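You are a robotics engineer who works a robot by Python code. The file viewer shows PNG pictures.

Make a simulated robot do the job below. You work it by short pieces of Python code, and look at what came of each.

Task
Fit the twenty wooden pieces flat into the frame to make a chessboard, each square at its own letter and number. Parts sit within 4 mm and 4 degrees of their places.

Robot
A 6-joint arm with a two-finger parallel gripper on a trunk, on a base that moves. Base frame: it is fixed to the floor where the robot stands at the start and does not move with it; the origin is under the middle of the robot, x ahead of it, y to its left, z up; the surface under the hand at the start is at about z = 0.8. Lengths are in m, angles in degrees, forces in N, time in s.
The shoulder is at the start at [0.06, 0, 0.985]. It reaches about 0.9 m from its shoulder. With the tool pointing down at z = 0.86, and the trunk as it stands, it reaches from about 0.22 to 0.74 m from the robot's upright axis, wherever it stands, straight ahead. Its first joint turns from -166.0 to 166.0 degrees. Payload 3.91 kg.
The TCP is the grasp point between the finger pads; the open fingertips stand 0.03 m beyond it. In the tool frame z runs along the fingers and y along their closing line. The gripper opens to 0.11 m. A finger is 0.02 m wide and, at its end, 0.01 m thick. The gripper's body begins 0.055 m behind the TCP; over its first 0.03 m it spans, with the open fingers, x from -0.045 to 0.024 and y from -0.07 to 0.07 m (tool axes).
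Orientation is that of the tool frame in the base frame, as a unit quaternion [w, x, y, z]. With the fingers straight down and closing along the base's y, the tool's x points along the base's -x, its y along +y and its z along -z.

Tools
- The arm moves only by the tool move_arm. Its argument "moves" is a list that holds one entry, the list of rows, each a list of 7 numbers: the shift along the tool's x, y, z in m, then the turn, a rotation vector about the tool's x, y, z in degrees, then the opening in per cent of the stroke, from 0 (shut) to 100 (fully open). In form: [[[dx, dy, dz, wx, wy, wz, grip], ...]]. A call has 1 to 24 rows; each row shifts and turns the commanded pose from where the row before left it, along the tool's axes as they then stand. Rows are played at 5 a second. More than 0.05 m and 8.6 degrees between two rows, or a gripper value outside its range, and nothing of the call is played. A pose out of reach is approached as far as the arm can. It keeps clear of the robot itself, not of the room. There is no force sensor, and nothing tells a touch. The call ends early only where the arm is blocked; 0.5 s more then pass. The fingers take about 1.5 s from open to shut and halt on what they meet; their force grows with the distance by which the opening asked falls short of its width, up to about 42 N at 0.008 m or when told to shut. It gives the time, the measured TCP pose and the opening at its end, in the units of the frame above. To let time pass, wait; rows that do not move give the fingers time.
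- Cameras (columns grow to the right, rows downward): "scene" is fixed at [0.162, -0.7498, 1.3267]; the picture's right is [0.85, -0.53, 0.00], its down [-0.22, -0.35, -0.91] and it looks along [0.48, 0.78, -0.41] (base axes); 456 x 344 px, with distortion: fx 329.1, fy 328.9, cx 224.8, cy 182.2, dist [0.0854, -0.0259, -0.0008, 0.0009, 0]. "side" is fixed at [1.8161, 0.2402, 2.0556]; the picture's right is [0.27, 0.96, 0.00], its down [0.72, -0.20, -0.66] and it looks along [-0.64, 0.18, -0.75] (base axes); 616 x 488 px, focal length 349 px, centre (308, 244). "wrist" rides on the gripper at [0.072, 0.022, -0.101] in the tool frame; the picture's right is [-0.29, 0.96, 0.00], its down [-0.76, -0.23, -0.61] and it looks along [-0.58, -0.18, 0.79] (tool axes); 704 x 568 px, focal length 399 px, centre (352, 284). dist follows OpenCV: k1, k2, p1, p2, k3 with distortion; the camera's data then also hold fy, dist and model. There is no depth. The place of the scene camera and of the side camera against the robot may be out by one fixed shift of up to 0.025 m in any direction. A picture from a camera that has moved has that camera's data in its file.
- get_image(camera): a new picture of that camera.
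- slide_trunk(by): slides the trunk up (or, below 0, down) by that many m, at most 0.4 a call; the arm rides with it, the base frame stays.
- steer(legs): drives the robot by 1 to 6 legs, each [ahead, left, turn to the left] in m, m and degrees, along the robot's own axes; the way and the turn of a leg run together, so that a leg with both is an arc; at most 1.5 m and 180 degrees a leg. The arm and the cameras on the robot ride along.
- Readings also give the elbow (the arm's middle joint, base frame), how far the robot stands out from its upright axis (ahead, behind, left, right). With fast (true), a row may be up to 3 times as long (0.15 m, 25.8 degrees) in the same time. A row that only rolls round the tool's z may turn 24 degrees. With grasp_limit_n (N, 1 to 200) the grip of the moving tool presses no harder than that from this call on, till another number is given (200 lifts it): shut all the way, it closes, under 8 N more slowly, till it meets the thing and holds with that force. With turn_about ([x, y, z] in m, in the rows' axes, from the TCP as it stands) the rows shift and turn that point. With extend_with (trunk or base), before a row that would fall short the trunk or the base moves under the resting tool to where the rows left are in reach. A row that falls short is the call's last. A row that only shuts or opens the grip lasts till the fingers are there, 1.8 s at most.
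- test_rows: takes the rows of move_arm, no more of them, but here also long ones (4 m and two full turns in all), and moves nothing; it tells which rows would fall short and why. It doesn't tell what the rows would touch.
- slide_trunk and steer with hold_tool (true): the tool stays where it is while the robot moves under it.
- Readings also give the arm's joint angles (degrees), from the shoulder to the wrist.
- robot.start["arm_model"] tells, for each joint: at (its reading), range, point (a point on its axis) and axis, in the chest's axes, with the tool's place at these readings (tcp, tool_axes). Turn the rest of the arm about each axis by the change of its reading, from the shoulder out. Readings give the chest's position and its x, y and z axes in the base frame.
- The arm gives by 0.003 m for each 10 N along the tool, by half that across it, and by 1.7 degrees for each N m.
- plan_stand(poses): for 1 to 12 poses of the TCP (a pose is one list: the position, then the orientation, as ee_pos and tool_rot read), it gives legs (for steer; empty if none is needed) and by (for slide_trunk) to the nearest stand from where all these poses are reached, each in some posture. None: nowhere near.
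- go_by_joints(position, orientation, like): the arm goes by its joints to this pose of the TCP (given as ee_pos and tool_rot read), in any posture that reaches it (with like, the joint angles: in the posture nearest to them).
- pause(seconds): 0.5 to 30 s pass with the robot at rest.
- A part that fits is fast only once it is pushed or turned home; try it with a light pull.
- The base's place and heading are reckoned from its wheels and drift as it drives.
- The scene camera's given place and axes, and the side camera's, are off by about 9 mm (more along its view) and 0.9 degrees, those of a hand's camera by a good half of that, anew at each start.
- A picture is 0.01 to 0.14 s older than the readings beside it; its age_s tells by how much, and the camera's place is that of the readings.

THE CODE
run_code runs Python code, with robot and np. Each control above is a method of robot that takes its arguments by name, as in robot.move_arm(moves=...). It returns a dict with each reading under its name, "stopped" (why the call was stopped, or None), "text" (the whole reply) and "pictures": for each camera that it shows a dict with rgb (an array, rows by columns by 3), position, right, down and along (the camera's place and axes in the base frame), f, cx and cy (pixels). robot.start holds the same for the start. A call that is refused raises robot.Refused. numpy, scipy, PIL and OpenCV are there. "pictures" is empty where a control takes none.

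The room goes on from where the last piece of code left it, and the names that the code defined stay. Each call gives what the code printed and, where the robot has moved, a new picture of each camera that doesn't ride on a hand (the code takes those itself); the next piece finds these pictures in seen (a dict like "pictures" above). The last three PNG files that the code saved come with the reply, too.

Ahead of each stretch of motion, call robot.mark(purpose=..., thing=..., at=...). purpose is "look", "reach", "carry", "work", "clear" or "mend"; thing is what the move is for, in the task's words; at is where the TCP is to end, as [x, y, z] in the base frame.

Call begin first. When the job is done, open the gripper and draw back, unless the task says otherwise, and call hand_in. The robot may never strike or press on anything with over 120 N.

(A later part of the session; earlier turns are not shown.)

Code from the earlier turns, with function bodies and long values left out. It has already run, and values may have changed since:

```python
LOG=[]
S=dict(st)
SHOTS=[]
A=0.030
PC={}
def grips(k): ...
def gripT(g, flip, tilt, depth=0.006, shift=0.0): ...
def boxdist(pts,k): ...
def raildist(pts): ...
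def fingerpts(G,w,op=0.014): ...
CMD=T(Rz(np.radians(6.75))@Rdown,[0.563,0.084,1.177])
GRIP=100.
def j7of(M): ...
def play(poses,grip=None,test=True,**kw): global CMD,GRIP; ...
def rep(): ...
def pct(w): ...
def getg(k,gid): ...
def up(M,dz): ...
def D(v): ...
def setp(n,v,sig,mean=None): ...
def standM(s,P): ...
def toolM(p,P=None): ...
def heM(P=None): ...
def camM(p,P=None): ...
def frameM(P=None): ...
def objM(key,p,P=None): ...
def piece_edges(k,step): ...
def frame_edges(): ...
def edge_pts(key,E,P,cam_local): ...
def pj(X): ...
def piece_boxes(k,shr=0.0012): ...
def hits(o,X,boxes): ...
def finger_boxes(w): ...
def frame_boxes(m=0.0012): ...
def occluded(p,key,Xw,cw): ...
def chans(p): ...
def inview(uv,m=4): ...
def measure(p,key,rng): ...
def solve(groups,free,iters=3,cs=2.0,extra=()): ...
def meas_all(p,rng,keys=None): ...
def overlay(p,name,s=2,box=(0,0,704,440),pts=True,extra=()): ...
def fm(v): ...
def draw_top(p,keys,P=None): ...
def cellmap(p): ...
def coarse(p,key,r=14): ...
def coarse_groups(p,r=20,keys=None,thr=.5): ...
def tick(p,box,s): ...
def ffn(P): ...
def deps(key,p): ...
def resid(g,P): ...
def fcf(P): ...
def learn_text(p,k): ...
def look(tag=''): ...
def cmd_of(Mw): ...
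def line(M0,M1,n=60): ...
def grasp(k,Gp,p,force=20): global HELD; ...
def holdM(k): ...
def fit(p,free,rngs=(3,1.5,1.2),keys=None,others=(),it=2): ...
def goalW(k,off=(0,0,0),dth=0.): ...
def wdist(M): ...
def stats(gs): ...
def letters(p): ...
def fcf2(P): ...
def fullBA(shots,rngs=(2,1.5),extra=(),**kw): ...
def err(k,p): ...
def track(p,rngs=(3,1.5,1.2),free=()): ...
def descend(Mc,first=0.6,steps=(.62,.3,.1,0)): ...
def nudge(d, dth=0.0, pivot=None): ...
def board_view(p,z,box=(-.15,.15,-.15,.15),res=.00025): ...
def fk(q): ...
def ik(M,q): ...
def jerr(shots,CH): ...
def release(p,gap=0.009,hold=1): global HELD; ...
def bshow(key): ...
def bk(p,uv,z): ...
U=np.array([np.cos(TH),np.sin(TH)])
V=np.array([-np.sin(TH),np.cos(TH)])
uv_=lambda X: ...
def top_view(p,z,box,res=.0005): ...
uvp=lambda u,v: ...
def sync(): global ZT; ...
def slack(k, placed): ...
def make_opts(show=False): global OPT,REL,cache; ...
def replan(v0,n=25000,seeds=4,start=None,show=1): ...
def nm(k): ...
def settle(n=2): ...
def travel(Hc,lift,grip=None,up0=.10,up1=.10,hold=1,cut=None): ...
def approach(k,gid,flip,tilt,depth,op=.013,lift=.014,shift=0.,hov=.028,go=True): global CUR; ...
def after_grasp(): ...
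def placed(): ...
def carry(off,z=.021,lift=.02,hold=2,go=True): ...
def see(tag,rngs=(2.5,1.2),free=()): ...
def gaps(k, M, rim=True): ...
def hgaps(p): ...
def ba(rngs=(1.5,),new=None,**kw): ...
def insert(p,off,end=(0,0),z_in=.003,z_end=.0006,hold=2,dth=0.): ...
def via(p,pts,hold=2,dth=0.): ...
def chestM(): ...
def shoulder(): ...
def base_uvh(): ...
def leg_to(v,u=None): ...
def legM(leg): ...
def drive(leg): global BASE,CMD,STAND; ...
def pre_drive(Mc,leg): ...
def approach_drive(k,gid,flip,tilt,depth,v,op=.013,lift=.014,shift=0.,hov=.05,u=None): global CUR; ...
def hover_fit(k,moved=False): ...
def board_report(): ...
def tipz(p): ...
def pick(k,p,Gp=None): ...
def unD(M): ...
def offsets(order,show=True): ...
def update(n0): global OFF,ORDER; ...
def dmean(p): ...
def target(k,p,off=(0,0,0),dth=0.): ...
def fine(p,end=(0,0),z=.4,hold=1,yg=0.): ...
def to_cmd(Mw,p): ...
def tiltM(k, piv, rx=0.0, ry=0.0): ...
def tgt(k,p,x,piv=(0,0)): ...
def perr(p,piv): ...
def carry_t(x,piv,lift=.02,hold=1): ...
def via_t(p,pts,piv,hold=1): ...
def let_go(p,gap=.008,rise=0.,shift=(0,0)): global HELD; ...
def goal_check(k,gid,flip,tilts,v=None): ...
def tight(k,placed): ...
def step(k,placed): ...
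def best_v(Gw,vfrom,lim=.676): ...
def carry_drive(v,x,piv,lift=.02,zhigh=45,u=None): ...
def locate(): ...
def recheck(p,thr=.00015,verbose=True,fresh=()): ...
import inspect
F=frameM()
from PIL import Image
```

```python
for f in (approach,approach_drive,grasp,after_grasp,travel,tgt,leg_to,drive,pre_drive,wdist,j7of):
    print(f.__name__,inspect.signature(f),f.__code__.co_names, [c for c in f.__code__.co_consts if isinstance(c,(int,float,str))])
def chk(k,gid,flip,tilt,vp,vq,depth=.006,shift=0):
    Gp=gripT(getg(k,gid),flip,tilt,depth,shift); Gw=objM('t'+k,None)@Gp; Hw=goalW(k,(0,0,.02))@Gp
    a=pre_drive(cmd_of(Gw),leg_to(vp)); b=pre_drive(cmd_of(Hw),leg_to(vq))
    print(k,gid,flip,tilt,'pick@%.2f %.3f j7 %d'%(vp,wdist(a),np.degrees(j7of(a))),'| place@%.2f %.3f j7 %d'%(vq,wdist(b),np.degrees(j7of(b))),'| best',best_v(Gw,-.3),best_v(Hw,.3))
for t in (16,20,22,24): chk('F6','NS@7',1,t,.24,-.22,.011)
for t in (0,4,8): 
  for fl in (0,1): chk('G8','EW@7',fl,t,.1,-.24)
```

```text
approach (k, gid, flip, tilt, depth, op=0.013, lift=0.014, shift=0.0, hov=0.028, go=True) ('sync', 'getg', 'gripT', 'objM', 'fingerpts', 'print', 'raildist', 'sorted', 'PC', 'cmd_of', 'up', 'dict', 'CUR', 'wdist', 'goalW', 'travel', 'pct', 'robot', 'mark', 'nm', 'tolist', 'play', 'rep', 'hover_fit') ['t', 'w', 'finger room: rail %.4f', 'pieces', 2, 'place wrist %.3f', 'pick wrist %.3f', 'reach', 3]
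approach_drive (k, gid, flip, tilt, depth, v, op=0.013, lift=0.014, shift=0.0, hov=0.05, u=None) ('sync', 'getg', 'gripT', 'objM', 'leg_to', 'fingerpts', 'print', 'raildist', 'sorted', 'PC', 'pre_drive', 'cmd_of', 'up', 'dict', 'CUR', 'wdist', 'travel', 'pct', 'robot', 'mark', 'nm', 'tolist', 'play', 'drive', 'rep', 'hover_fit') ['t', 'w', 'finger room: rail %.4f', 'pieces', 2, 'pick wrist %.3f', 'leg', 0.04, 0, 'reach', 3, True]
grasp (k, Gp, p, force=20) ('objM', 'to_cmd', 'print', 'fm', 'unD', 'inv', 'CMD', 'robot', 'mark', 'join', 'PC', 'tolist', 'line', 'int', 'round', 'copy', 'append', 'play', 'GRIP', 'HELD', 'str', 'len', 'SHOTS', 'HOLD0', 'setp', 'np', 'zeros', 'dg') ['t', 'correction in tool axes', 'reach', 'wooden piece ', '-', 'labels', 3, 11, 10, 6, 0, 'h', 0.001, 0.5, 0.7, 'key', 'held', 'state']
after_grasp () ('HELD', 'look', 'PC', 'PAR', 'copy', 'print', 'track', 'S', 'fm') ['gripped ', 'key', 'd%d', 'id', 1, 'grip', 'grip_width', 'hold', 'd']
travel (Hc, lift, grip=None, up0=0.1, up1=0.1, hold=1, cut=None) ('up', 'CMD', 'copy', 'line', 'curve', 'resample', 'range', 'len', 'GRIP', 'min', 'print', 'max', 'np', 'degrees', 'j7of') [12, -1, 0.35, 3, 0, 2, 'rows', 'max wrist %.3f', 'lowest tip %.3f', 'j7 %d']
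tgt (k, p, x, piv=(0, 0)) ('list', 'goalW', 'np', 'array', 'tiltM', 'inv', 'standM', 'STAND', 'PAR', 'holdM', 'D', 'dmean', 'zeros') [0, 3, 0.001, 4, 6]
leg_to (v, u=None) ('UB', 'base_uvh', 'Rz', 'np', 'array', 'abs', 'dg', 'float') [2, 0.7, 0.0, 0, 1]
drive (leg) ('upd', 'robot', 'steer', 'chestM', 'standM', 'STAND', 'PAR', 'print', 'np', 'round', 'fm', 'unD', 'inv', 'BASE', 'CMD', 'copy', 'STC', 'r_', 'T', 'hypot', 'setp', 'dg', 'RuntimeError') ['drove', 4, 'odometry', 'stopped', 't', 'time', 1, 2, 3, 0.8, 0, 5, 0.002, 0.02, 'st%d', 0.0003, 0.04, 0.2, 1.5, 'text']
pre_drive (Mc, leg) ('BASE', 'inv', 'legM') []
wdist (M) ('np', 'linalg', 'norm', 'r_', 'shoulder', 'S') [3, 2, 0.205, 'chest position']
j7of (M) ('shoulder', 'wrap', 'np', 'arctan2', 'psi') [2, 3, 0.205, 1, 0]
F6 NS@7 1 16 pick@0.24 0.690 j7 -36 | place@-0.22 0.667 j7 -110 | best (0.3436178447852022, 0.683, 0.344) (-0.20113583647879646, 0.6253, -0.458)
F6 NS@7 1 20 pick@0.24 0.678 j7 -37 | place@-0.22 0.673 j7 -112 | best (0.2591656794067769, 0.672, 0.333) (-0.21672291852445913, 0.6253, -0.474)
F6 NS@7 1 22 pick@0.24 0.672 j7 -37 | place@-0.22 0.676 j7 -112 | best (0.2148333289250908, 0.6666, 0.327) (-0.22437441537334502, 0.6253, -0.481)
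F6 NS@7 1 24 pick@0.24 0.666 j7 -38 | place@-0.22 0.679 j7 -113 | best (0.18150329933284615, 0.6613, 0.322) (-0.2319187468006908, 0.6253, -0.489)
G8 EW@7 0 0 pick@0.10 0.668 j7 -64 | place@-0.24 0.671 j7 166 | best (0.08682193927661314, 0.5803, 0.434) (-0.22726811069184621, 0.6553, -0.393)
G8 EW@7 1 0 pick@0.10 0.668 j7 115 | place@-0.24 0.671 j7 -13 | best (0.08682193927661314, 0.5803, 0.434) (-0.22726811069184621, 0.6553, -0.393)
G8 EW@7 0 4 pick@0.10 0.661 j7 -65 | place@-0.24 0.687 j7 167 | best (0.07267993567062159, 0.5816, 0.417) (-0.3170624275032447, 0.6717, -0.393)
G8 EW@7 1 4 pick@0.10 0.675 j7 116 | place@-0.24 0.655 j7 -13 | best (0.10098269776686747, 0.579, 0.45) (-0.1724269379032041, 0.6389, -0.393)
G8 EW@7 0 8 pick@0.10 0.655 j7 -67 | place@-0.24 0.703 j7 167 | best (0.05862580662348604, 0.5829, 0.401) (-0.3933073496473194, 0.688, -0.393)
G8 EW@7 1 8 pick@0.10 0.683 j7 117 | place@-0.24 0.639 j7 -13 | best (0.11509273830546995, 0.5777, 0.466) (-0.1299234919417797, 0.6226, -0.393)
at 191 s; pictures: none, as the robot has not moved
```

```python
n0=len(SHOTS)
p=approach_drive('F6','NS@7',1,20,.011,.26,lift=.008,hov=.04)
overlay(p,'z1.png')
```

```text
finger room: rail 0.0290 pieces [(0.058, 'G5'), (0.0703, 'G8')]
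pick wrist 0.675 leg [0.0017926285495972207, 0.5551558781159518, 0.0]
rows 21 max wrist 0.674 lowest tip 0.855 j7 -39
drove [0.0018 0.5552 0.    ] odometry [  2.43 550.92   0.  ] mm [ 0.    0.   -0.38] deg stopped None t 199.3
t 199.3 ee [0.8879, 0.4776, 0.8822] ee-cmd mm [ 0.6 -4.8 -1.2] rot [-0.33  0.28 -0.3 ] grip 0.0428 j [-5.6, 78.7, 0.0, 23.2, 13.8, 63.1, -43.7] chest [0.1256, 0.2751, 1.0747]
0:n28 0.02/0.16 1:n37 0.01/0.10 2:n26 -0.06/0.24 3:n28 -0.28/0.41
0:n28 0.03/0.13 1:n42 0.01/0.09 2:n26 -0.10/0.24 3:n28 -0.29/0.43
text 94 d [0.18 0.01 0.5 ] mm [-0.03  0.06  0.01] deg piece moved [0. 0. 0.]
stand [-0.83 -0.24 -0.1 ] mm [-0.01  0.03  0.14] deg base u,v,h [0.1555 0.2584 0.0016]
at 199 s; pictures: scene, side, z1.png
```

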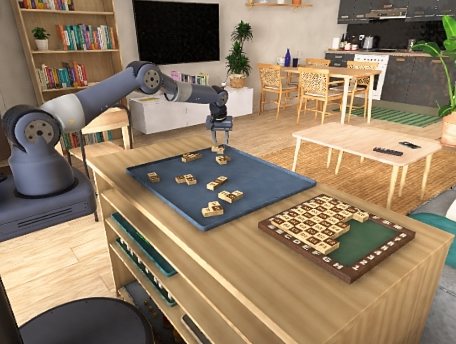

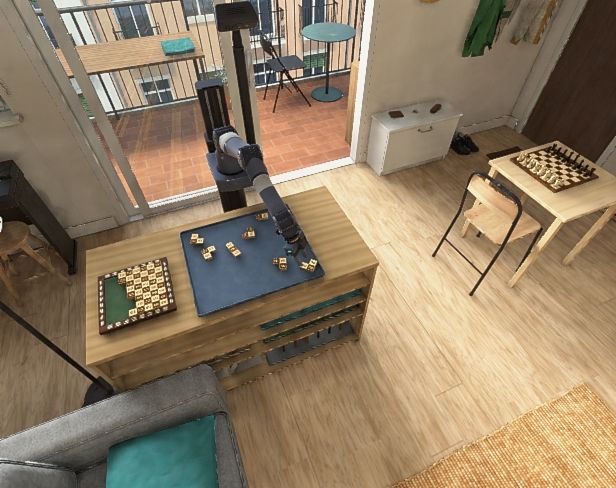

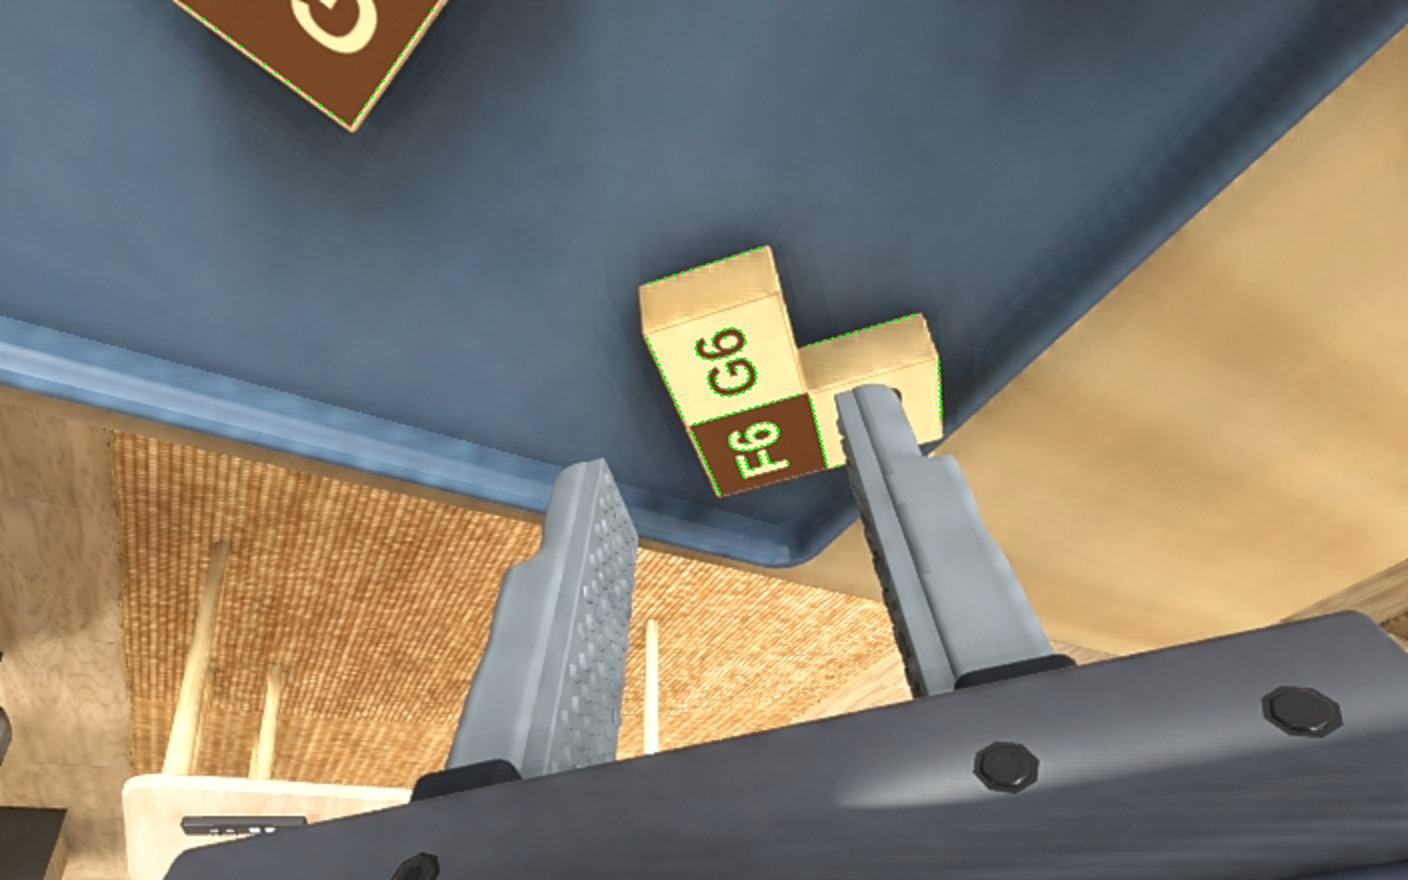

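```python
for L in LOG[-40:]:
    print(L[4],((np.array(L[1])-L[0][:3,3])*1e3).round(1),np.round(L[5],0))
print(np.round((np.array(S['ee_pos'])-CMD[:3,3])*1e3,1))
import dis
print(fm(dmean(p)))
```

```text
2 [-1.1 -1.   0.3] [ 30.  74.   0.  32.  -0.  73. -30.]
2 [ 0.5 -1.7  1.4] [ 30.  76.   0.  32.  -0.  71. -30.]
2 [-1.  -1.6  2.1] [ 31.  76.   0.  33.  -0.  71. -30.]
2 [ 0.8 -0.7  0.3] [ 30.  76.   0.  32.  -0.  71. -30.]
2 [ 1.5 -0.8 -0.1] [ 30.  76.   0.  33.  -0.  70. -30.]
2 [-0.7 -2.2  0.9] [ 2. 63.  0. 55. -0. 62.  0.]
2 [-0.5 -1.2 -0.1] [ 2. 68.  0. 50. -0. 62.  1.]
2 [-1.1 -2.3 -0.7] [ 21.  65.   0.  52.  -0.  63. -20.]
2 [-0.5 -2.7  1.3] [ 21.  65.   0.  53.   0.  61. -21.]
2 [-0.5 -2.6  0.5] [ 21.  67.   0.  52.   0.  61. -20.]
2 [-1.1 -0.  -0.5] [ 21.  67.   0.  52.   0.  61. -20.]
2 [-2.5 -1.4 -1.8] [-7. 69.  0. 42.  0. 68. 51.]
2 [-1.1 -1.5  0. ] [-7. 72.  0. 42. -0. 66. 51.]
2 [-1.4 -2.8  0.4] [  26.   67.    0.   47.    3.   60. -117.]
2 [ 0.6 -1.1 -0.3] [  26.   68.    0.   47.    3.   60. -118.]
2 [-0.4 -4.   0.3] [  25.   72.    0.   39.    0.   69. -115.]
2 [-0.1 -2.5  0.2] [  25.   72.    0.   39.    0.   68. -115.]
2 [-3.3 -1.7  0.4] [-26.  65.   0.  52.   4.  63. -83.]
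2 [-0.8 -3.2 -0. ] [-25.  68.   0.  51.   5.  61. -84.]
2 [ 0.2 -2.  -0.2] [ 19.  79.   0.  22.   2.  75. -19.]
2 [-1.5 -1.7  0.2] [ 19.  79.   0.  23.   2.  74. -19.]
2 [-0.7 -1.7  1.3] [ 18.  80.   0.  24.   1.  72. -19.]
2 [-0.8 -0.8  0.2] [ 18.  80.   0.  23.   1.  73. -19.]
2 [-0.6 -2.9 -2.2] [ -2.  78.   0.  22. -16.  72.  65.]
3 [-0.2 -2.   0.4] [ -2.  82.   0.  22. -16.  69.  66.]
3 [-0.3 -1.7 -0.5] [   7.   78.    0.   24.   17.   81. -100.]
4 [-0.5 -1.7  0. ] [   7.   80.    0.   24.   17.   78. -101.]
4 [-2.  -0.9 -0.7] [   7.   81.    0.   24.   17.   78. -101.]
4 [-2.2 -0.2 -0.9] [   7.   81.    0.   24.   17.   78. -101.]
4 [-1.7 -0.4 -1.5] [   7.   81.    0.   24.   17.   78. -101.]
4 [-0.5 -1.3  0.3] [   7.   80.    0.   24.   17.   78. -101.]
4 [-0.2 -1.5 -0.4] [   7.   81.    0.   24.   17.   78. -101.]
4 [ 0.2 -1.   1.4] [-43.  60.   0.  61.   0.  59. -47.]
4 [0.4 1.  0.9] [-43.  63.   0.  60.   0.  56. -46.]
4 [ 0.5 -0.8 -0.2] [-2. 63.  0. 50.  0. 61. 86.]
4 [ 0.5 -1.4  1.4] [-1. 66.  0. 49. -0. 59. 92.]
4 [-0.9 -0.7  1.1] [-1. 66.  0. 50.  0. 57. 92.]
4 [-1.3 -2.2  0.4] [-2. 71.  0. 41. -0. 67. 92.]
4 [-2.1 -0.8 -1.4] [-2. 71.  0. 41. -0. 67. 92.]
4 [-0.3 -2.4 -1.2] [ -6.  79.   0.  23.  14.  63. -44.]
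[ 0.6 -4.8 -1.2]
[0.13 0.01 0.37] mm [-0.02  0.04  0.01] deg
at 199 s; pictures: none, as the robot has not moved
```

```python
q=pick('F6',p)
overlay(q,'z1.png')
```

```text
correction in tool axes [10.46  3.22 38.44] mm [-0.15 -0.01 -0.23] deg
0:n22 -0.00/0.07 1:n38 0.05/0.11 2:n18 -0.11/0.30 4:n86 -0.03/0.13
grip 0.0286 hold [-0.68 -0.39  0.12] mm [ 0.09  0.02 -0.22] deg d [ 0.17 -0.03 -0.24] mm [-0.01  0.01 -0.11] deg
at 203 s; pictures: scene, side, z1.png
```

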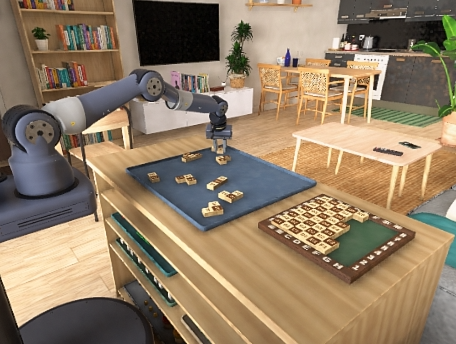

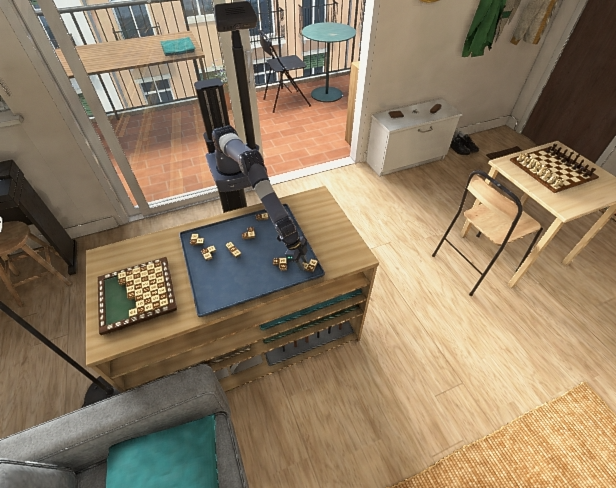

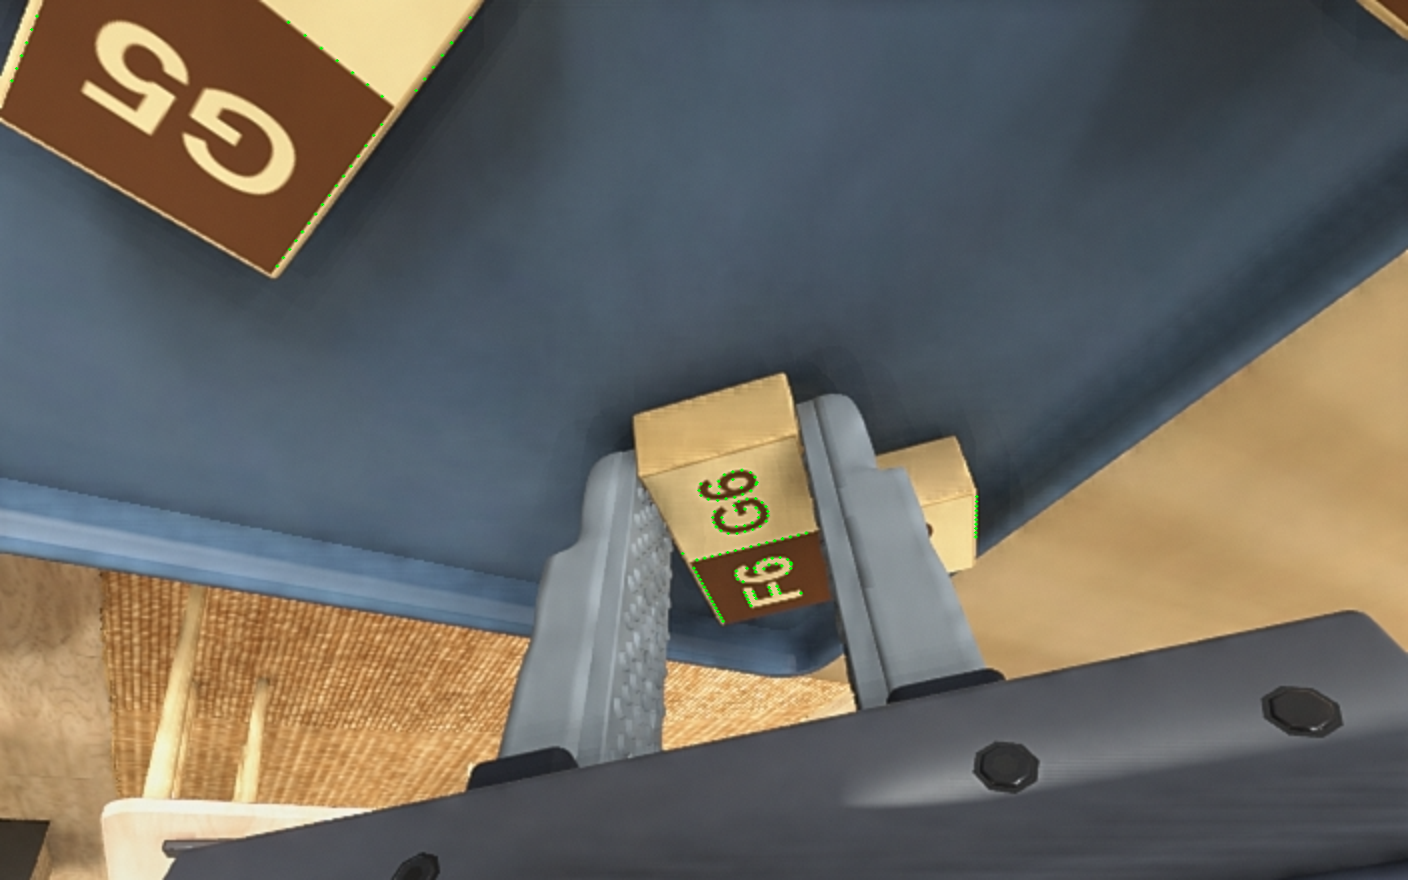

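```python
piv=(6.5,5.5)
p=carry_drive(-.23,(1.5,-1.3,20),piv,lift=.02,zhigh=30)
print(perr(p,piv),hgaps(p),tipz(p))
overlay(p,'z1.png')
```

```text
place wrist 0.671
rows 11 max wrist 0.676 lowest tip 0.851 j7 -111
drove [-0.0012 -0.4884  0.    ] odometry [  -4.52 -486.03    0.  ] mm [ 0.    0.   -0.41] deg stopped None t 208.8
t 208.8 ee [0.8746, -0.3113, 0.8806] ee-cmd mm [-1.6 -1.4  1.7] rot [-0.19  0.45 -0.39] grip 0.0286 j [21.7, 77.8, 0.0, 25.4, 18.5, 84.7, -114.2] chest [0.1772, -0.2082, 1.0751]
coarse 8 [38.   0.2  0.5 23.7  0.7  0.8 42.6  0.6]
coarse 7 [1.1 1.2 1.  1.4 0.4 0.5 0.9]
0:n159 -0.00/0.14 1:n144 0.03/0.21 4:n402 -0.04/0.17 10:n50 -0.01/0.17 11:n29 0.40/0.59 12:n61 -0.27/0.40 13:n13 1.47/2.18 L:n6 0.49
stand [5.41 3.78 0.16] mm [-0.01 -0.02 -0.02] deg base u,v,h [ 0.1578 -0.2245 -0.0083] d [-0.31 -0.02 -0.81] mm [-0.24  0.08  0.1 ] deg
  ERR [ 2.94 -0.69 31.84] mm [-0.05 -0.14 -0.64] deg hold [-0.23 -0.43  0.34] mm [ 0.25 -0.03 -0.28] deg
pivot off [ 3.08 -0.92 31.87] mm, turn [-0.05 -0.14 -0.64] deg {'W:D5': 3.05} 20.37
at 209 s; pictures: scene, side, z1.png
```

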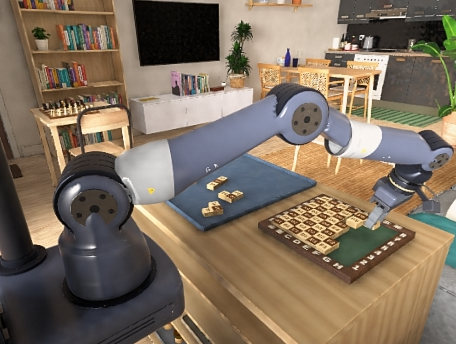

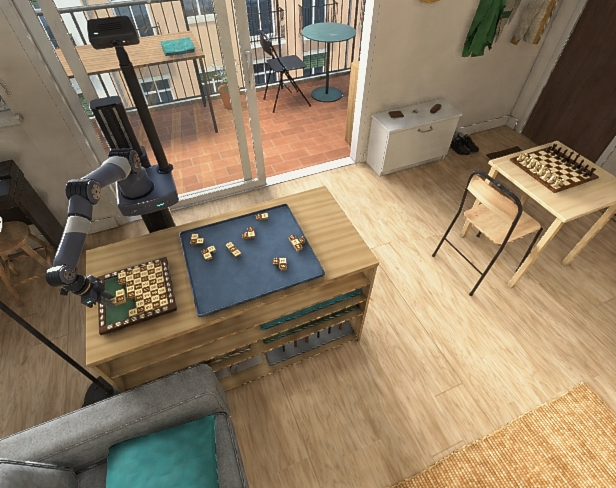

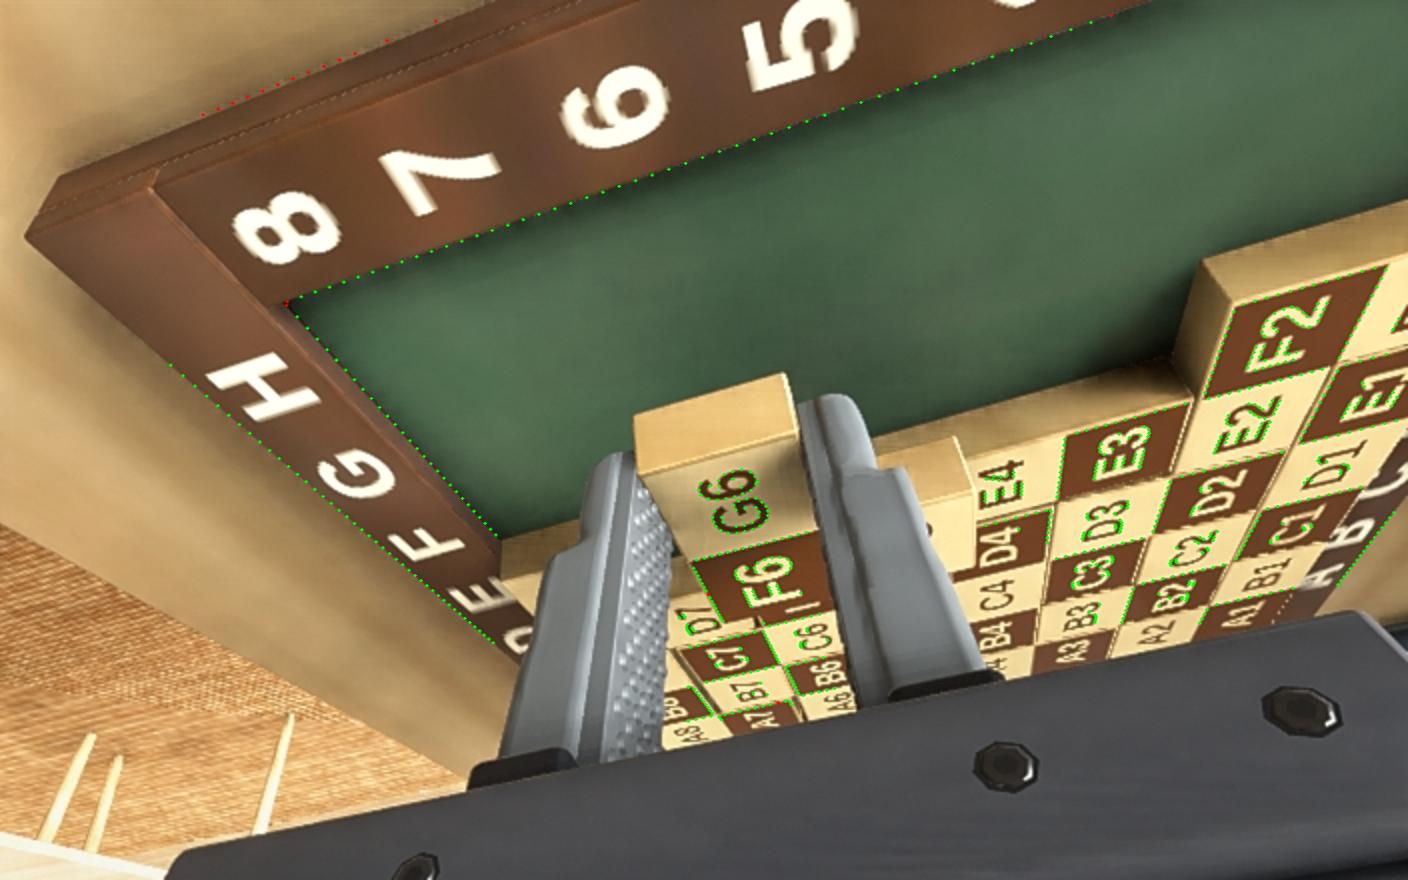

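```python
p=via_t(p,[(2.0,-1.2,24),(1.7,-1.3,15),(1.2,-1.3,7),(.8,-1.3,2.5),(.7,-1.3,.8)],piv)
```

```text
0:n62 0.03/0.09 1:n86 0.00/0.14 4:n255 -0.02/0.20 10:n56 -0.35/0.51 11:n28 0.17/0.24 12:n31 -0.08/0.12 13:n3 -0.98/1.45 L:n7 0.61
  ERR [ 0.43 -0.97  0.72] mm [-0.23 -0.13  0.  ] deg | d [-0.35 -0.35 -0.71] mm [-0.29  0.23  0.21] deg | hold [-0.48 -0.42  0.18] mm [ 0.18  0.01 -0.19] deg
pivot off [ 0.43 -0.98  0.71] mm, turn [-0.24 -0.13  0.02] deg {'W:D5': 0.91} tip -10.65
at 210 s; pictures: scene, side
```

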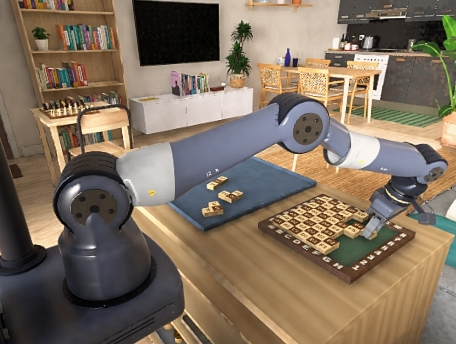

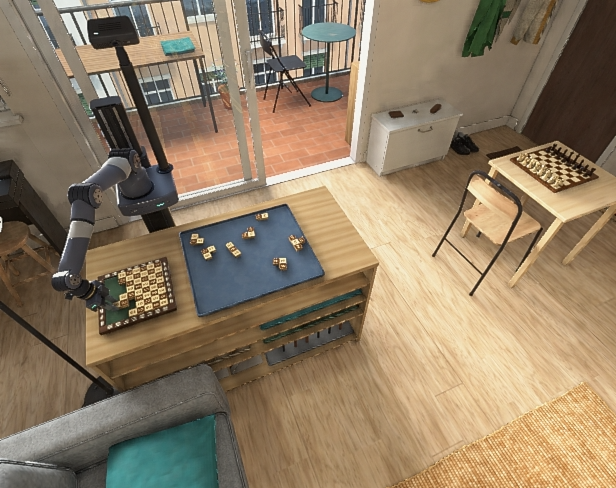

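```python
q=let_go(p,.013)
overlay(q,'z1.png')
```

```text
0:n53 0.01/0.19 1:n110 -0.05/0.16 4:n165 -0.04/0.20 10:n56 -0.36/0.53 11:n23 0.09/0.15 12:n29 -0.18/0.27 13:n2 -0.92/1.36 L:n6 0.70
  d [ 1.09 -0.08 -0.37] mm [-0.33  0.21  0.23] deg
bF688 x -0.36 y -0.94 th 0.11 z 0.01 tilt 0.00 -0.00 {'W:D5': 0.17}
at 211 s; pictures: scene, side, z1.png
```

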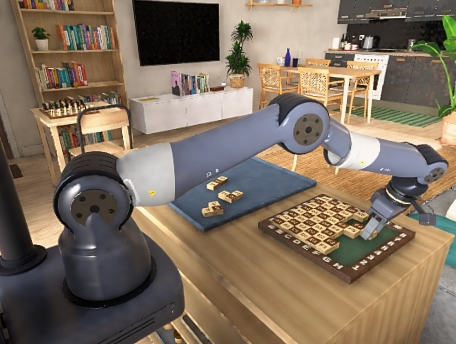

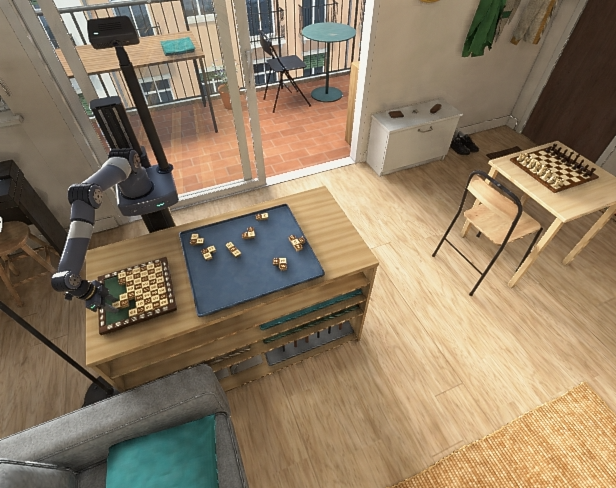

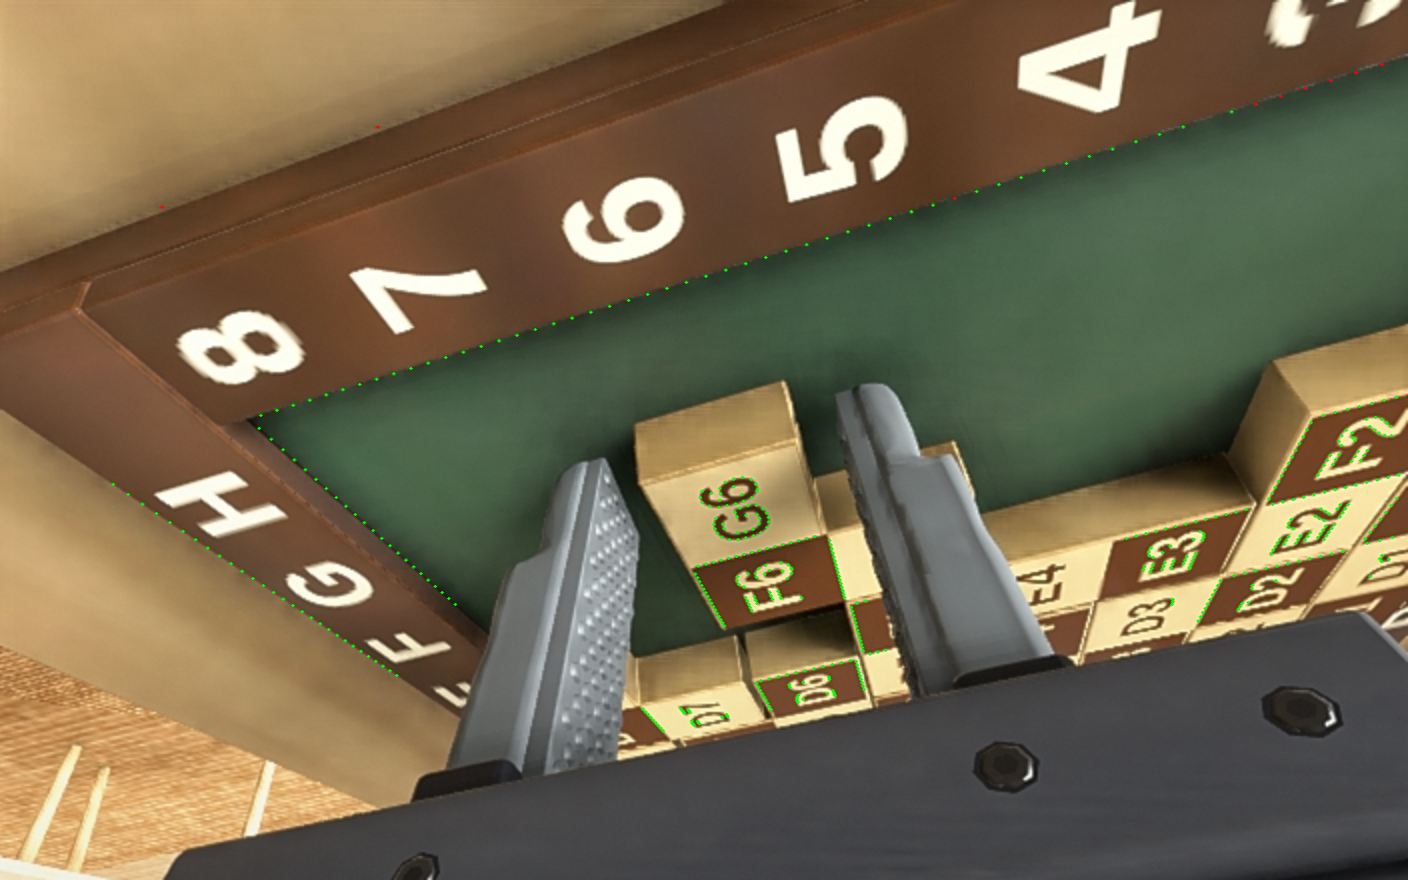

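```python
print(ba(new=SHOTS[n0:],quiet=True)); n0=len(SHOTS); print(bshow(PC['F6']['key']))
for v in (-.16,-.19,-.22):
    print('v',v)
    for t in (4,6): chk('G8','EW@7',1,t,.11,v)
    for gid in ('EW@5',):
        for fl in (0,1):
            for t in (0,4,-4): chk('H5',gid,fl,t,v,v)
    for fl in (0,1): chk('E7','NS@5',fl,0,v,v)
print([ (j['range']) for j in robot.start['arm_model']['joints']] if 'joints' in robot.start['arm_model'] else robot.start['arm_model'])
```

```text
[-0.96480907,  0.26295144],
       [-0.96480907,  0.26295144],
       [-0.96480907,  0.26295144],
       [-0.96480907,  0.26295144],
       [-0.23355365, -0.97234392],
       [-0.23355365, -0.97234392],
       [-0.23355365, -0.97234392],
       [-0.23355365, -0.97234392],
       [-0.23355365, -0.97234392],
       [-0.23355365, -0.97234392],
       [-0.23355365, -0.97234392],
       [-0.23355365, -0.97234392],
       [-0.23355365, -0.97234392],
       [-0.23355365, -0.97234392],
       [-0.23355365, -0.97234392],
       [-0.23355365, -0.97234392],
       [-0.23355365, -0.97234392],
       [-0.82064176, -0.571443  ],
       [ 0.89328384,  0.44949303],
       [ 0.92876022,  0.37068108],
       [-0.9462319 , -0.32348909],
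       [-0.92736268, -0.37416368],
       [-0.91970625, -0.39260719],
       [ 0.9487499 ,  0.31602789],
       [ 0.93108608,  0.36479955],
       [ 0.92740107,  0.37406853],
       [-0.8990003 , -0.43794802],
       [-0.94832049, -0.31731411],
       [-0.94587679, -0.32452596],
       [ 0.96170848,  0.27407444],
       [ 0.88450331,  0.46653391],
       [ 0.8948275 ,  0.44641208],
       [-0.98838537, -0.15196832],
       [-0.92856492, -0.37117003],
       [-0.82474116, -0.5655104 ],
       [-0.94997345, -0.31233066],
       [-0.96429786, -0.26482002],
       [-0.81490699, -0.57959176],
       [ 0.99524693,  0.09738356],
       [ 0.99698163,  0.07763783],
       [-0.91307272, -0.40779678],
       [ 0.12226876, -0.99249703],
       [ 0.84674993, -0.53199112],
       [ 0.9848275 ,  0.17353613],
       [ 0.81003092,  0.58638717],
       [-0.11945954,  0.99283907],
       [-0.78981995,  0.61333877],
       [-0.96164707, -0.27428984]]), 'sig': array([0.3 , 0.3 , 0.25, 0.25, 0.25, 0.3 , 0.3 , 0.3 , 0.3 , 0.3 , 0.3 , 0.3 , 0.5 , 0.5 , 0.5 , 0.5 , 0.5 , 0.5 , 0.3 , 0.3 , 0.3 , 0.3 , 0.3 , 0.3 , 0.3 , 0.3 , 0.3 ,
       0.3 , 0.3 , 0.3 , 0.3 , 0.35, 0.35, 0.35, 0.35, 0.35, 0.35, 0.35, 0.35, 0.35, 0.35, 0.35, 0.35, 0.35, 0.35, 0.35, 0.35, 0.35, 0.35, 0.35, 0.35, 0.35, 0.35, 0.35,
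       0.35, 0.35, 0.35, 0.35, 0.35, 0.35, 0.35, 0.35]), 'bs': array([-1, -1, -1, -1, -1, -1, -1, -1, -1, -1, -1, -1, -1, -1, -1, -1, -1, -1, -1, -1, -1, -1, -1, -1, -1, -1, -1, -1, -1, -1, -1, -1, -1, -1, -1, -1, -1, -1, -1, -1,
       -1, -1, -1, -1, -1, -1, -1, -1, -1, -1, -1, -1, -1, -1, -1, -1, -1, -1, -1, -1, -1, -1]), 'deps': ['he', 'geo', 'bi', 'st6', 'd88', 'bD5_82_189', 'fr'], 'n0': 62}], 'bl': array([[0.56078434, 0.5588235 , 0.5627451 , ..., 0.2784314 , 0.21764708, 0.22156864],
       [0.5627451 , 0.5627451 , 0.56078434, ..., 0.21764708, 0.2137255 , 0.21764708],
       [0.5588235 , 0.56078434, 0.5509804 , ..., 0.21176472, 0.21764708, 0.22156864],
       ...,
       [0.5862745 , 0.58431375, 0.5745098 , ..., 0.3627451 , 0.3647059 , 0.3647059 ],
       [0.5921569 , 0.5862745 , 0.5392157 , ..., 0.36078432, 0.36078432, 0.36078432],
       [0.5882353 , 0.5803922 , 0.5568628 , ..., 0.35882354, 0.35490197, 0.35882354]], shape=(568, 704), dtype=float32), 'L': [{...}]}}]
bF688 x -0.39 y -1.01 th 0.10 z 0.01 tilt 0.01 -0.00
v -0.16
G8 EW@7 1 4 pick@0.11 0.672 j7 115 | place@-0.16 0.680 j7 -20 | best (0.10107357500512942, 0.579, 0.45) (-0.17234879574106193, 0.6389, -0.393)
G8 EW@7 1 6 pick@0.11 0.675 j7 116 | place@-0.16 0.672 j7 -20 | best (0.10814060948176896, 0.5784, 0.458) (-0.14999959193120743, 0.6307, -0.393)
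H5 EW@5 0 0 pick@-0.16 0.613 j7 11 | place@-0.16 0.651 j7 156 | best (-0.27692009337150214, 0.5395, 0.13) (-0.10288447233368525, 0.5952, -0.423)
H5 EW@5 0 4 pick@-0.16 0.597 j7 11 | place@-0.16 0.666 j7 156 | best (-0.3, 0.5239, 0.126) (-0.1354172341149809, 0.6116, -0.423)
H5 EW@5 0 -4 pick@-0.16 0.629 j7 10 | place@-0.16 0.636 j7 155 | best (-0.2504716479189557, 0.5552, 0.135) (-0.07413068724400818, 0.5789, -0.423)
H5 EW@5 1 0 pick@-0.16 0.613 j7 -168 | place@-0.16 0.651 j7 -23 | best (-0.27692009337150214, 0.5395, 0.13) (-0.10288447233368525, 0.5952, -0.423)
H5 EW@5 1 4 pick@-0.16 0.629 j7 -169 | place@-0.16 0.636 j7 -24 | best (-0.2504716479189557, 0.5552, 0.135) (-0.07413068724400818, 0.5789, -0.423)
H5 EW@5 1 -4 pick@-0.16 0.597 j7 -168 | place@-0.16 0.666 j7 -23 | best (-0.3, 0.5239, 0.126) (-0.1354172341149809, 0.6116, -0.423)
E7 NS@5 0 0 pick@-0.16 0.515 j7 -79 | place@-0.16 0.663 j7 74 | best (-0.3, 0.4889, 0.001) (-0.11650698743321414, 0.6403, -0.333)
E7 NS@5 1 0 pick@-0.16 0.515 j7 100 | place@-0.16 0.663 j7 -105 | best (-0.3, 0.4889, 0.001) (-0.11650698743321414, 0.6403, -0.333)
v -0.19
G8 EW@7 1 4 pick@0.11 0.672 j7 115 | place@-0.19 0.670 j7 -17 | best (0.10107357500512942, 0.579, 0.45) (-0.17234879574106193, 0.6389, -0.393)
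G8 EW@7 1 6 pick@0.11 0.675 j7 116 | place@-0.19 0.663 j7 -17 | best (0.10814060948176896, 0.5784, 0.458) (-0.14999959193120743, 0.6307, -0.393)
H5 EW@5 0 0 pick@-0.19 0.628 j7 13 | place@-0.19 0.639 j7 158 | best (-0.27692009337150214, 0.5395, 0.13) (-0.10288447233368525, 0.5952, -0.423)
H5 EW@5 0 4 pick@-0.19 0.612 j7 13 | place@-0.19 0.655 j7 159 | best (-0.3, 0.5239, 0.126) (-0.1354172341149809, 0.6116, -0.423)
H5 EW@5 0 -4 pick@-0.19 0.644 j7 13 | place@-0.19 0.624 j7 158 | best (-0.2504716479189557, 0.5552, 0.135) (-0.07413068724400818, 0.5789, -0.423)
H5 EW@5 1 0 pick@-0.19 0.628 j7 -166 | place@-0.19 0.639 j7 -21 | best (-0.27692009337150214, 0.5395, 0.13) (-0.10288447233368525, 0.5952, -0.423)
H5 EW@5 1 4 pick@-0.19 0.644 j7 -166 | place@-0.19 0.624 j7 -21 | best (-0.2504716479189557, 0.5552, 0.135) (-0.07413068724400818, 0.5789, -0.423)
H5 EW@5 1 -4 pick@-0.19 0.612 j7 -166 | place@-0.19 0.655 j7 -20 | best (-0.3, 0.5239, 0.126) (-0.1354172341149809, 0.6116, -0.423)
E7 NS@5 0 0 pick@-0.19 0.525 j7 -76 | place@-0.19 0.656 j7 77 | best (-0.3, 0.4889, 0.001) (-0.11650698743321414, 0.6403, -0.333)
E7 NS@5 1 0 pick@-0.19 0.525 j7 103 | place@-0.19 0.656 j7 -102 | best (-0.3, 0.4889, 0.001) (-0.11650698743321414, 0.6403, -0.333)
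v -0.22
G8 EW@7 1 4 pick@0.11 0.672 j7 115 | place@-0.22 0.662 j7 -15 | best (0.10107357500512942, 0.579, 0.45) (-0.17234879574106193, 0.6389, -0.393)
G8 EW@7 1 6 pick@0.11 0.675 j7 116 | place@-0.22 0.654 j7 -15 | best (0.10814060948176896, 0.5784, 0.458) (-0.14999959193120743, 0.6307, -0.393)
H5 EW@5 0 0 pick@-0.22 0.644 j7 15 | place@-0.22 0.629 j7 161 | best (-0.27692009337150214, 0.5395, 0.13) (-0.10288447233368525, 0.5952, -0.423)
H5 EW@5 0 4 pick@-0.22 0.628 j7 16 | place@-0.22 0.645 j7 161 | best (-0.3, 0.5239, 0.126) (-0.1354172341149809, 0.6116, -0.423)
H5 EW@5 0 -4 pick@-0.22 0.659 j7 15 | place@-0.22 0.614 j7 160 | best (-0.2504716479189557, 0.5552, 0.135) (-0.07413068724400818, 0.5789, -0.423)
H5 EW@5 1 0 pick@-0.22 0.644 j7 -164 | place@-0.22 0.629 j7 -18 | best (-0.27692009337150214, 0.5395, 0.13) (-0.10288447233368525, 0.5952, -0.423)
H5 EW@5 1 4 pick@-0.22 0.659 j7 -164 | place@-0.22 0.614 j7 -19 | best (-0.2504716479189557, 0.5552, 0.135) (-0.07413068724400818, 0.5789, -0.423)
H5 EW@5 1 -4 pick@-0.22 0.628 j7 -163 | place@-0.22 0.645 j7 -18 | best (-0.3, 0.5239, 0.126) (-0.1354172341149809, 0.6116, -0.423)
E7 NS@5 0 0 pick@-0.22 0.537 j7 -73 | place@-0.22 0.650 j7 79 | best (-0.3, 0.4889, 0.001) (-0.11650698743321414, 0.6403, -0.333)
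E7 NS@5 1 0 pick@-0.22 0.537 j7 106 | place@-0.22 0.650 j7 -100 | best (-0.3, 0.4889, 0.001) (-0.11650698743321414, 0.6403, -0.333)
{'at': [-3.63, 12.52, 0.0, 81.69, 0.0, 85.79, 3.63], 'range': [[-164.0, 164.0], [-84.0, 118.0], [0.0, 0.0], [2.0, 152.0], [-164.0, 164.0], [-115.0, 115.0], [-172.0, 172.0]], 'point': [[0.0597, -0.0004, -0.1654], [0.0596, -0.0005, 0.0002], [0.0832, 0.001, 0.1068], [0.109, 0.0025, 0.3621], [0.2138, 0.0091, 0.3243], [0.4412, 0.0236, 0.3076], [0.4412, 0.0236, 0.2376]], 'axis': [[0.0004, 0.0005, -1.0], [-0.0633, 0.998, 0.0005], [0.0, 0.0, 0.0], [-0.0633, 0.998, 0.0005], [0.9953, 0.0631, -0.073], [-0.0633, 0.998, 0.0004], [0.0004, 0.0004, -1.0]], 'slides': [False, False, False, False, False, False, False], 'tcp': [0.4413, 0.0237, 0.1026], 'tool_axes': [[-1.0, 0.0001, -0.0004], [0.0001, 1.0, 0.0004], [0.0004, 0.0004, -1.0]]}
at 211 s; pictures: none, as the robot has not moved
```

```python
p=approach_drive('G8','EW@7',1,4,.009,.11,lift=.019,shift=-.0025,hov=.04)
overlay(p,'z1.png')
```

```text
finger room: rail 0.0114 pieces [(0.102, 'G5'), (0.1931, 'H2')]
pick wrist 0.671 leg [-0.005947799842340347, 0.33438686614971963, 0.0]
rows 26 max wrist 0.672 lowest tip 0.854 j7 115
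drove [-0.0059  0.3344  0.    ] odometry [ -3.82 335.19   0.  ] mm [ 0.    0.   -0.06] deg stopped None t 219.9
t 219.9 ee [0.7371, 0.5162, 0.8857] ee-cmd mm [ 1.7 -3.4  1.5] rot [-0.13  0.21 -0.47] grip 0.0423 j [-30.4, 77.0, 0.0, 24.1, -3.5, 80.7, 116.4] chest [0.1371, 0.1246, 1.075]
0:n22 0.17/0.32 1:n34 0.11/0.18 2:n22 -0.06/0.15 3:n62 0.22/0.32
0:n47 0.05/0.12 1:n64 0.06/0.18 2:n22 -0.06/0.10 3:n56 0.16/0.25
text 134 d [-0.06 -0.04 -0.76] mm [ 0.25 -0.07 -0.03] deg piece moved [0. 0. 0.]
stand [-0.41  1.76  0.14] mm [ 0.01 -0.01  0.24] deg base u,v,h [ 0.1506  0.1098 -0.0047]
at 220 s; pictures: scene, side, z1.png
```

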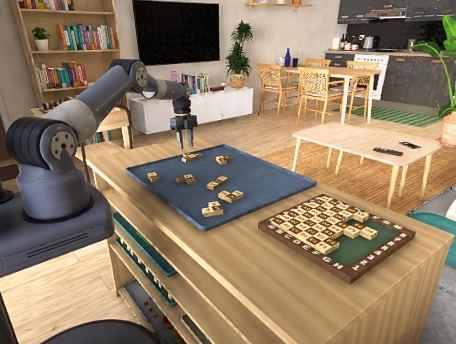

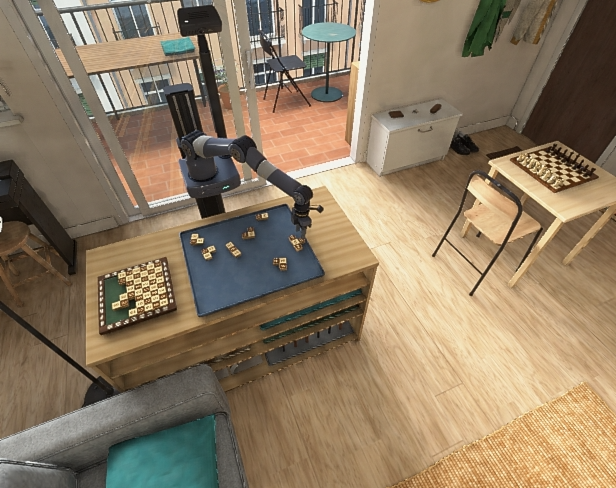

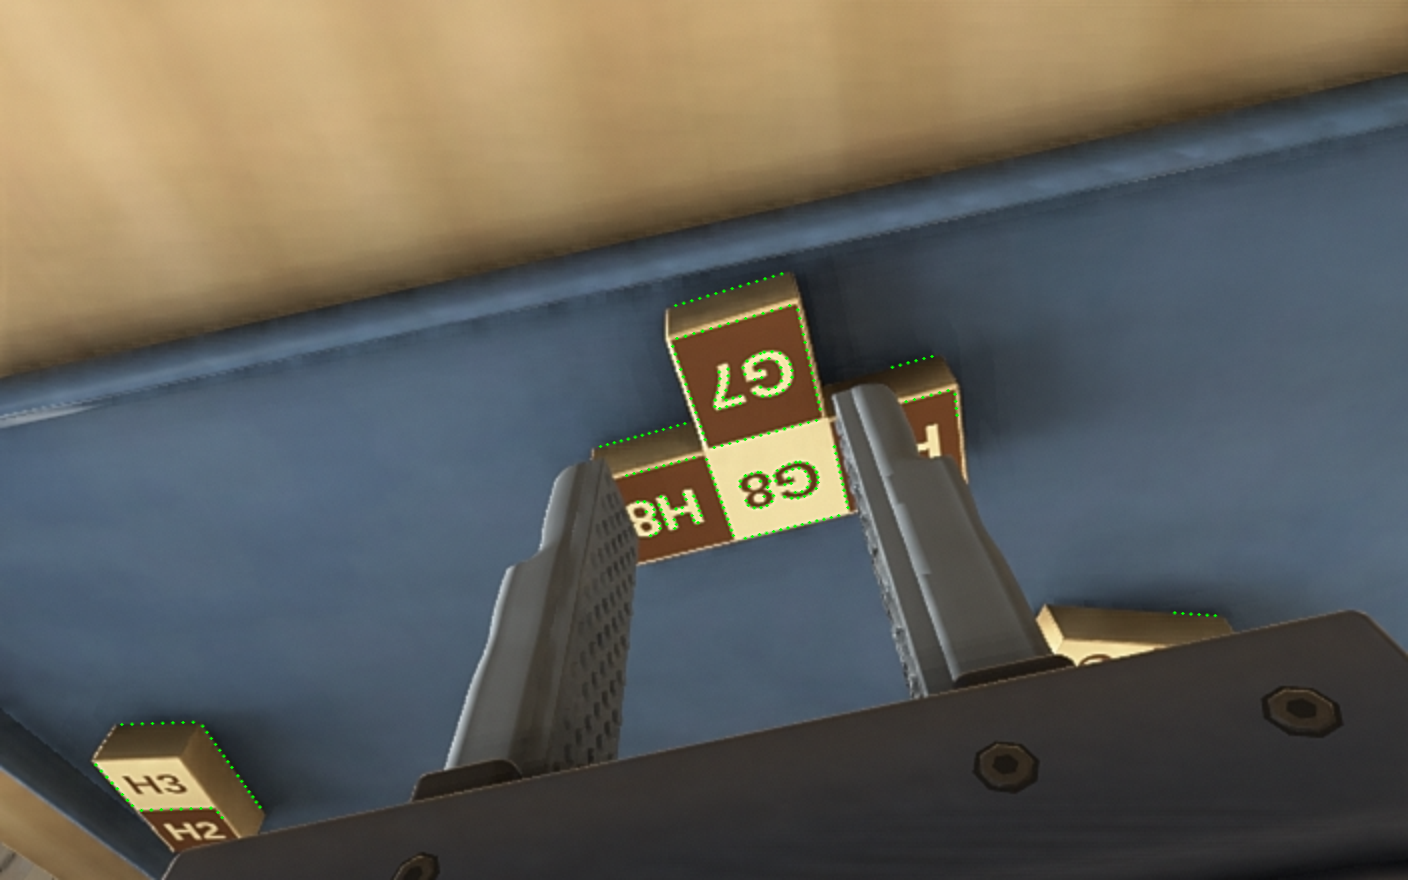

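```python
q=pick('G8',p)
overlay(q,'z1.png')
```

```text
correction in tool axes [ 0.36  5.94 41.04] mm [-0.11 -0.02  0.28] deg
0:n31 0.04/0.17 1:n29 0.01/0.09 2:n14 -0.16/0.23 3:n8 -0.11/0.19 4:n83 0.01/0.12
grip 0.0284 hold [-0.11  0.59 -0.27] mm [0.07 0.21 0.18] deg d [-0.22 -0.05 -0.32] mm [ 0.06 -0.03 -0.04] deg
at 223 s; pictures: scene, side, z1.png
```

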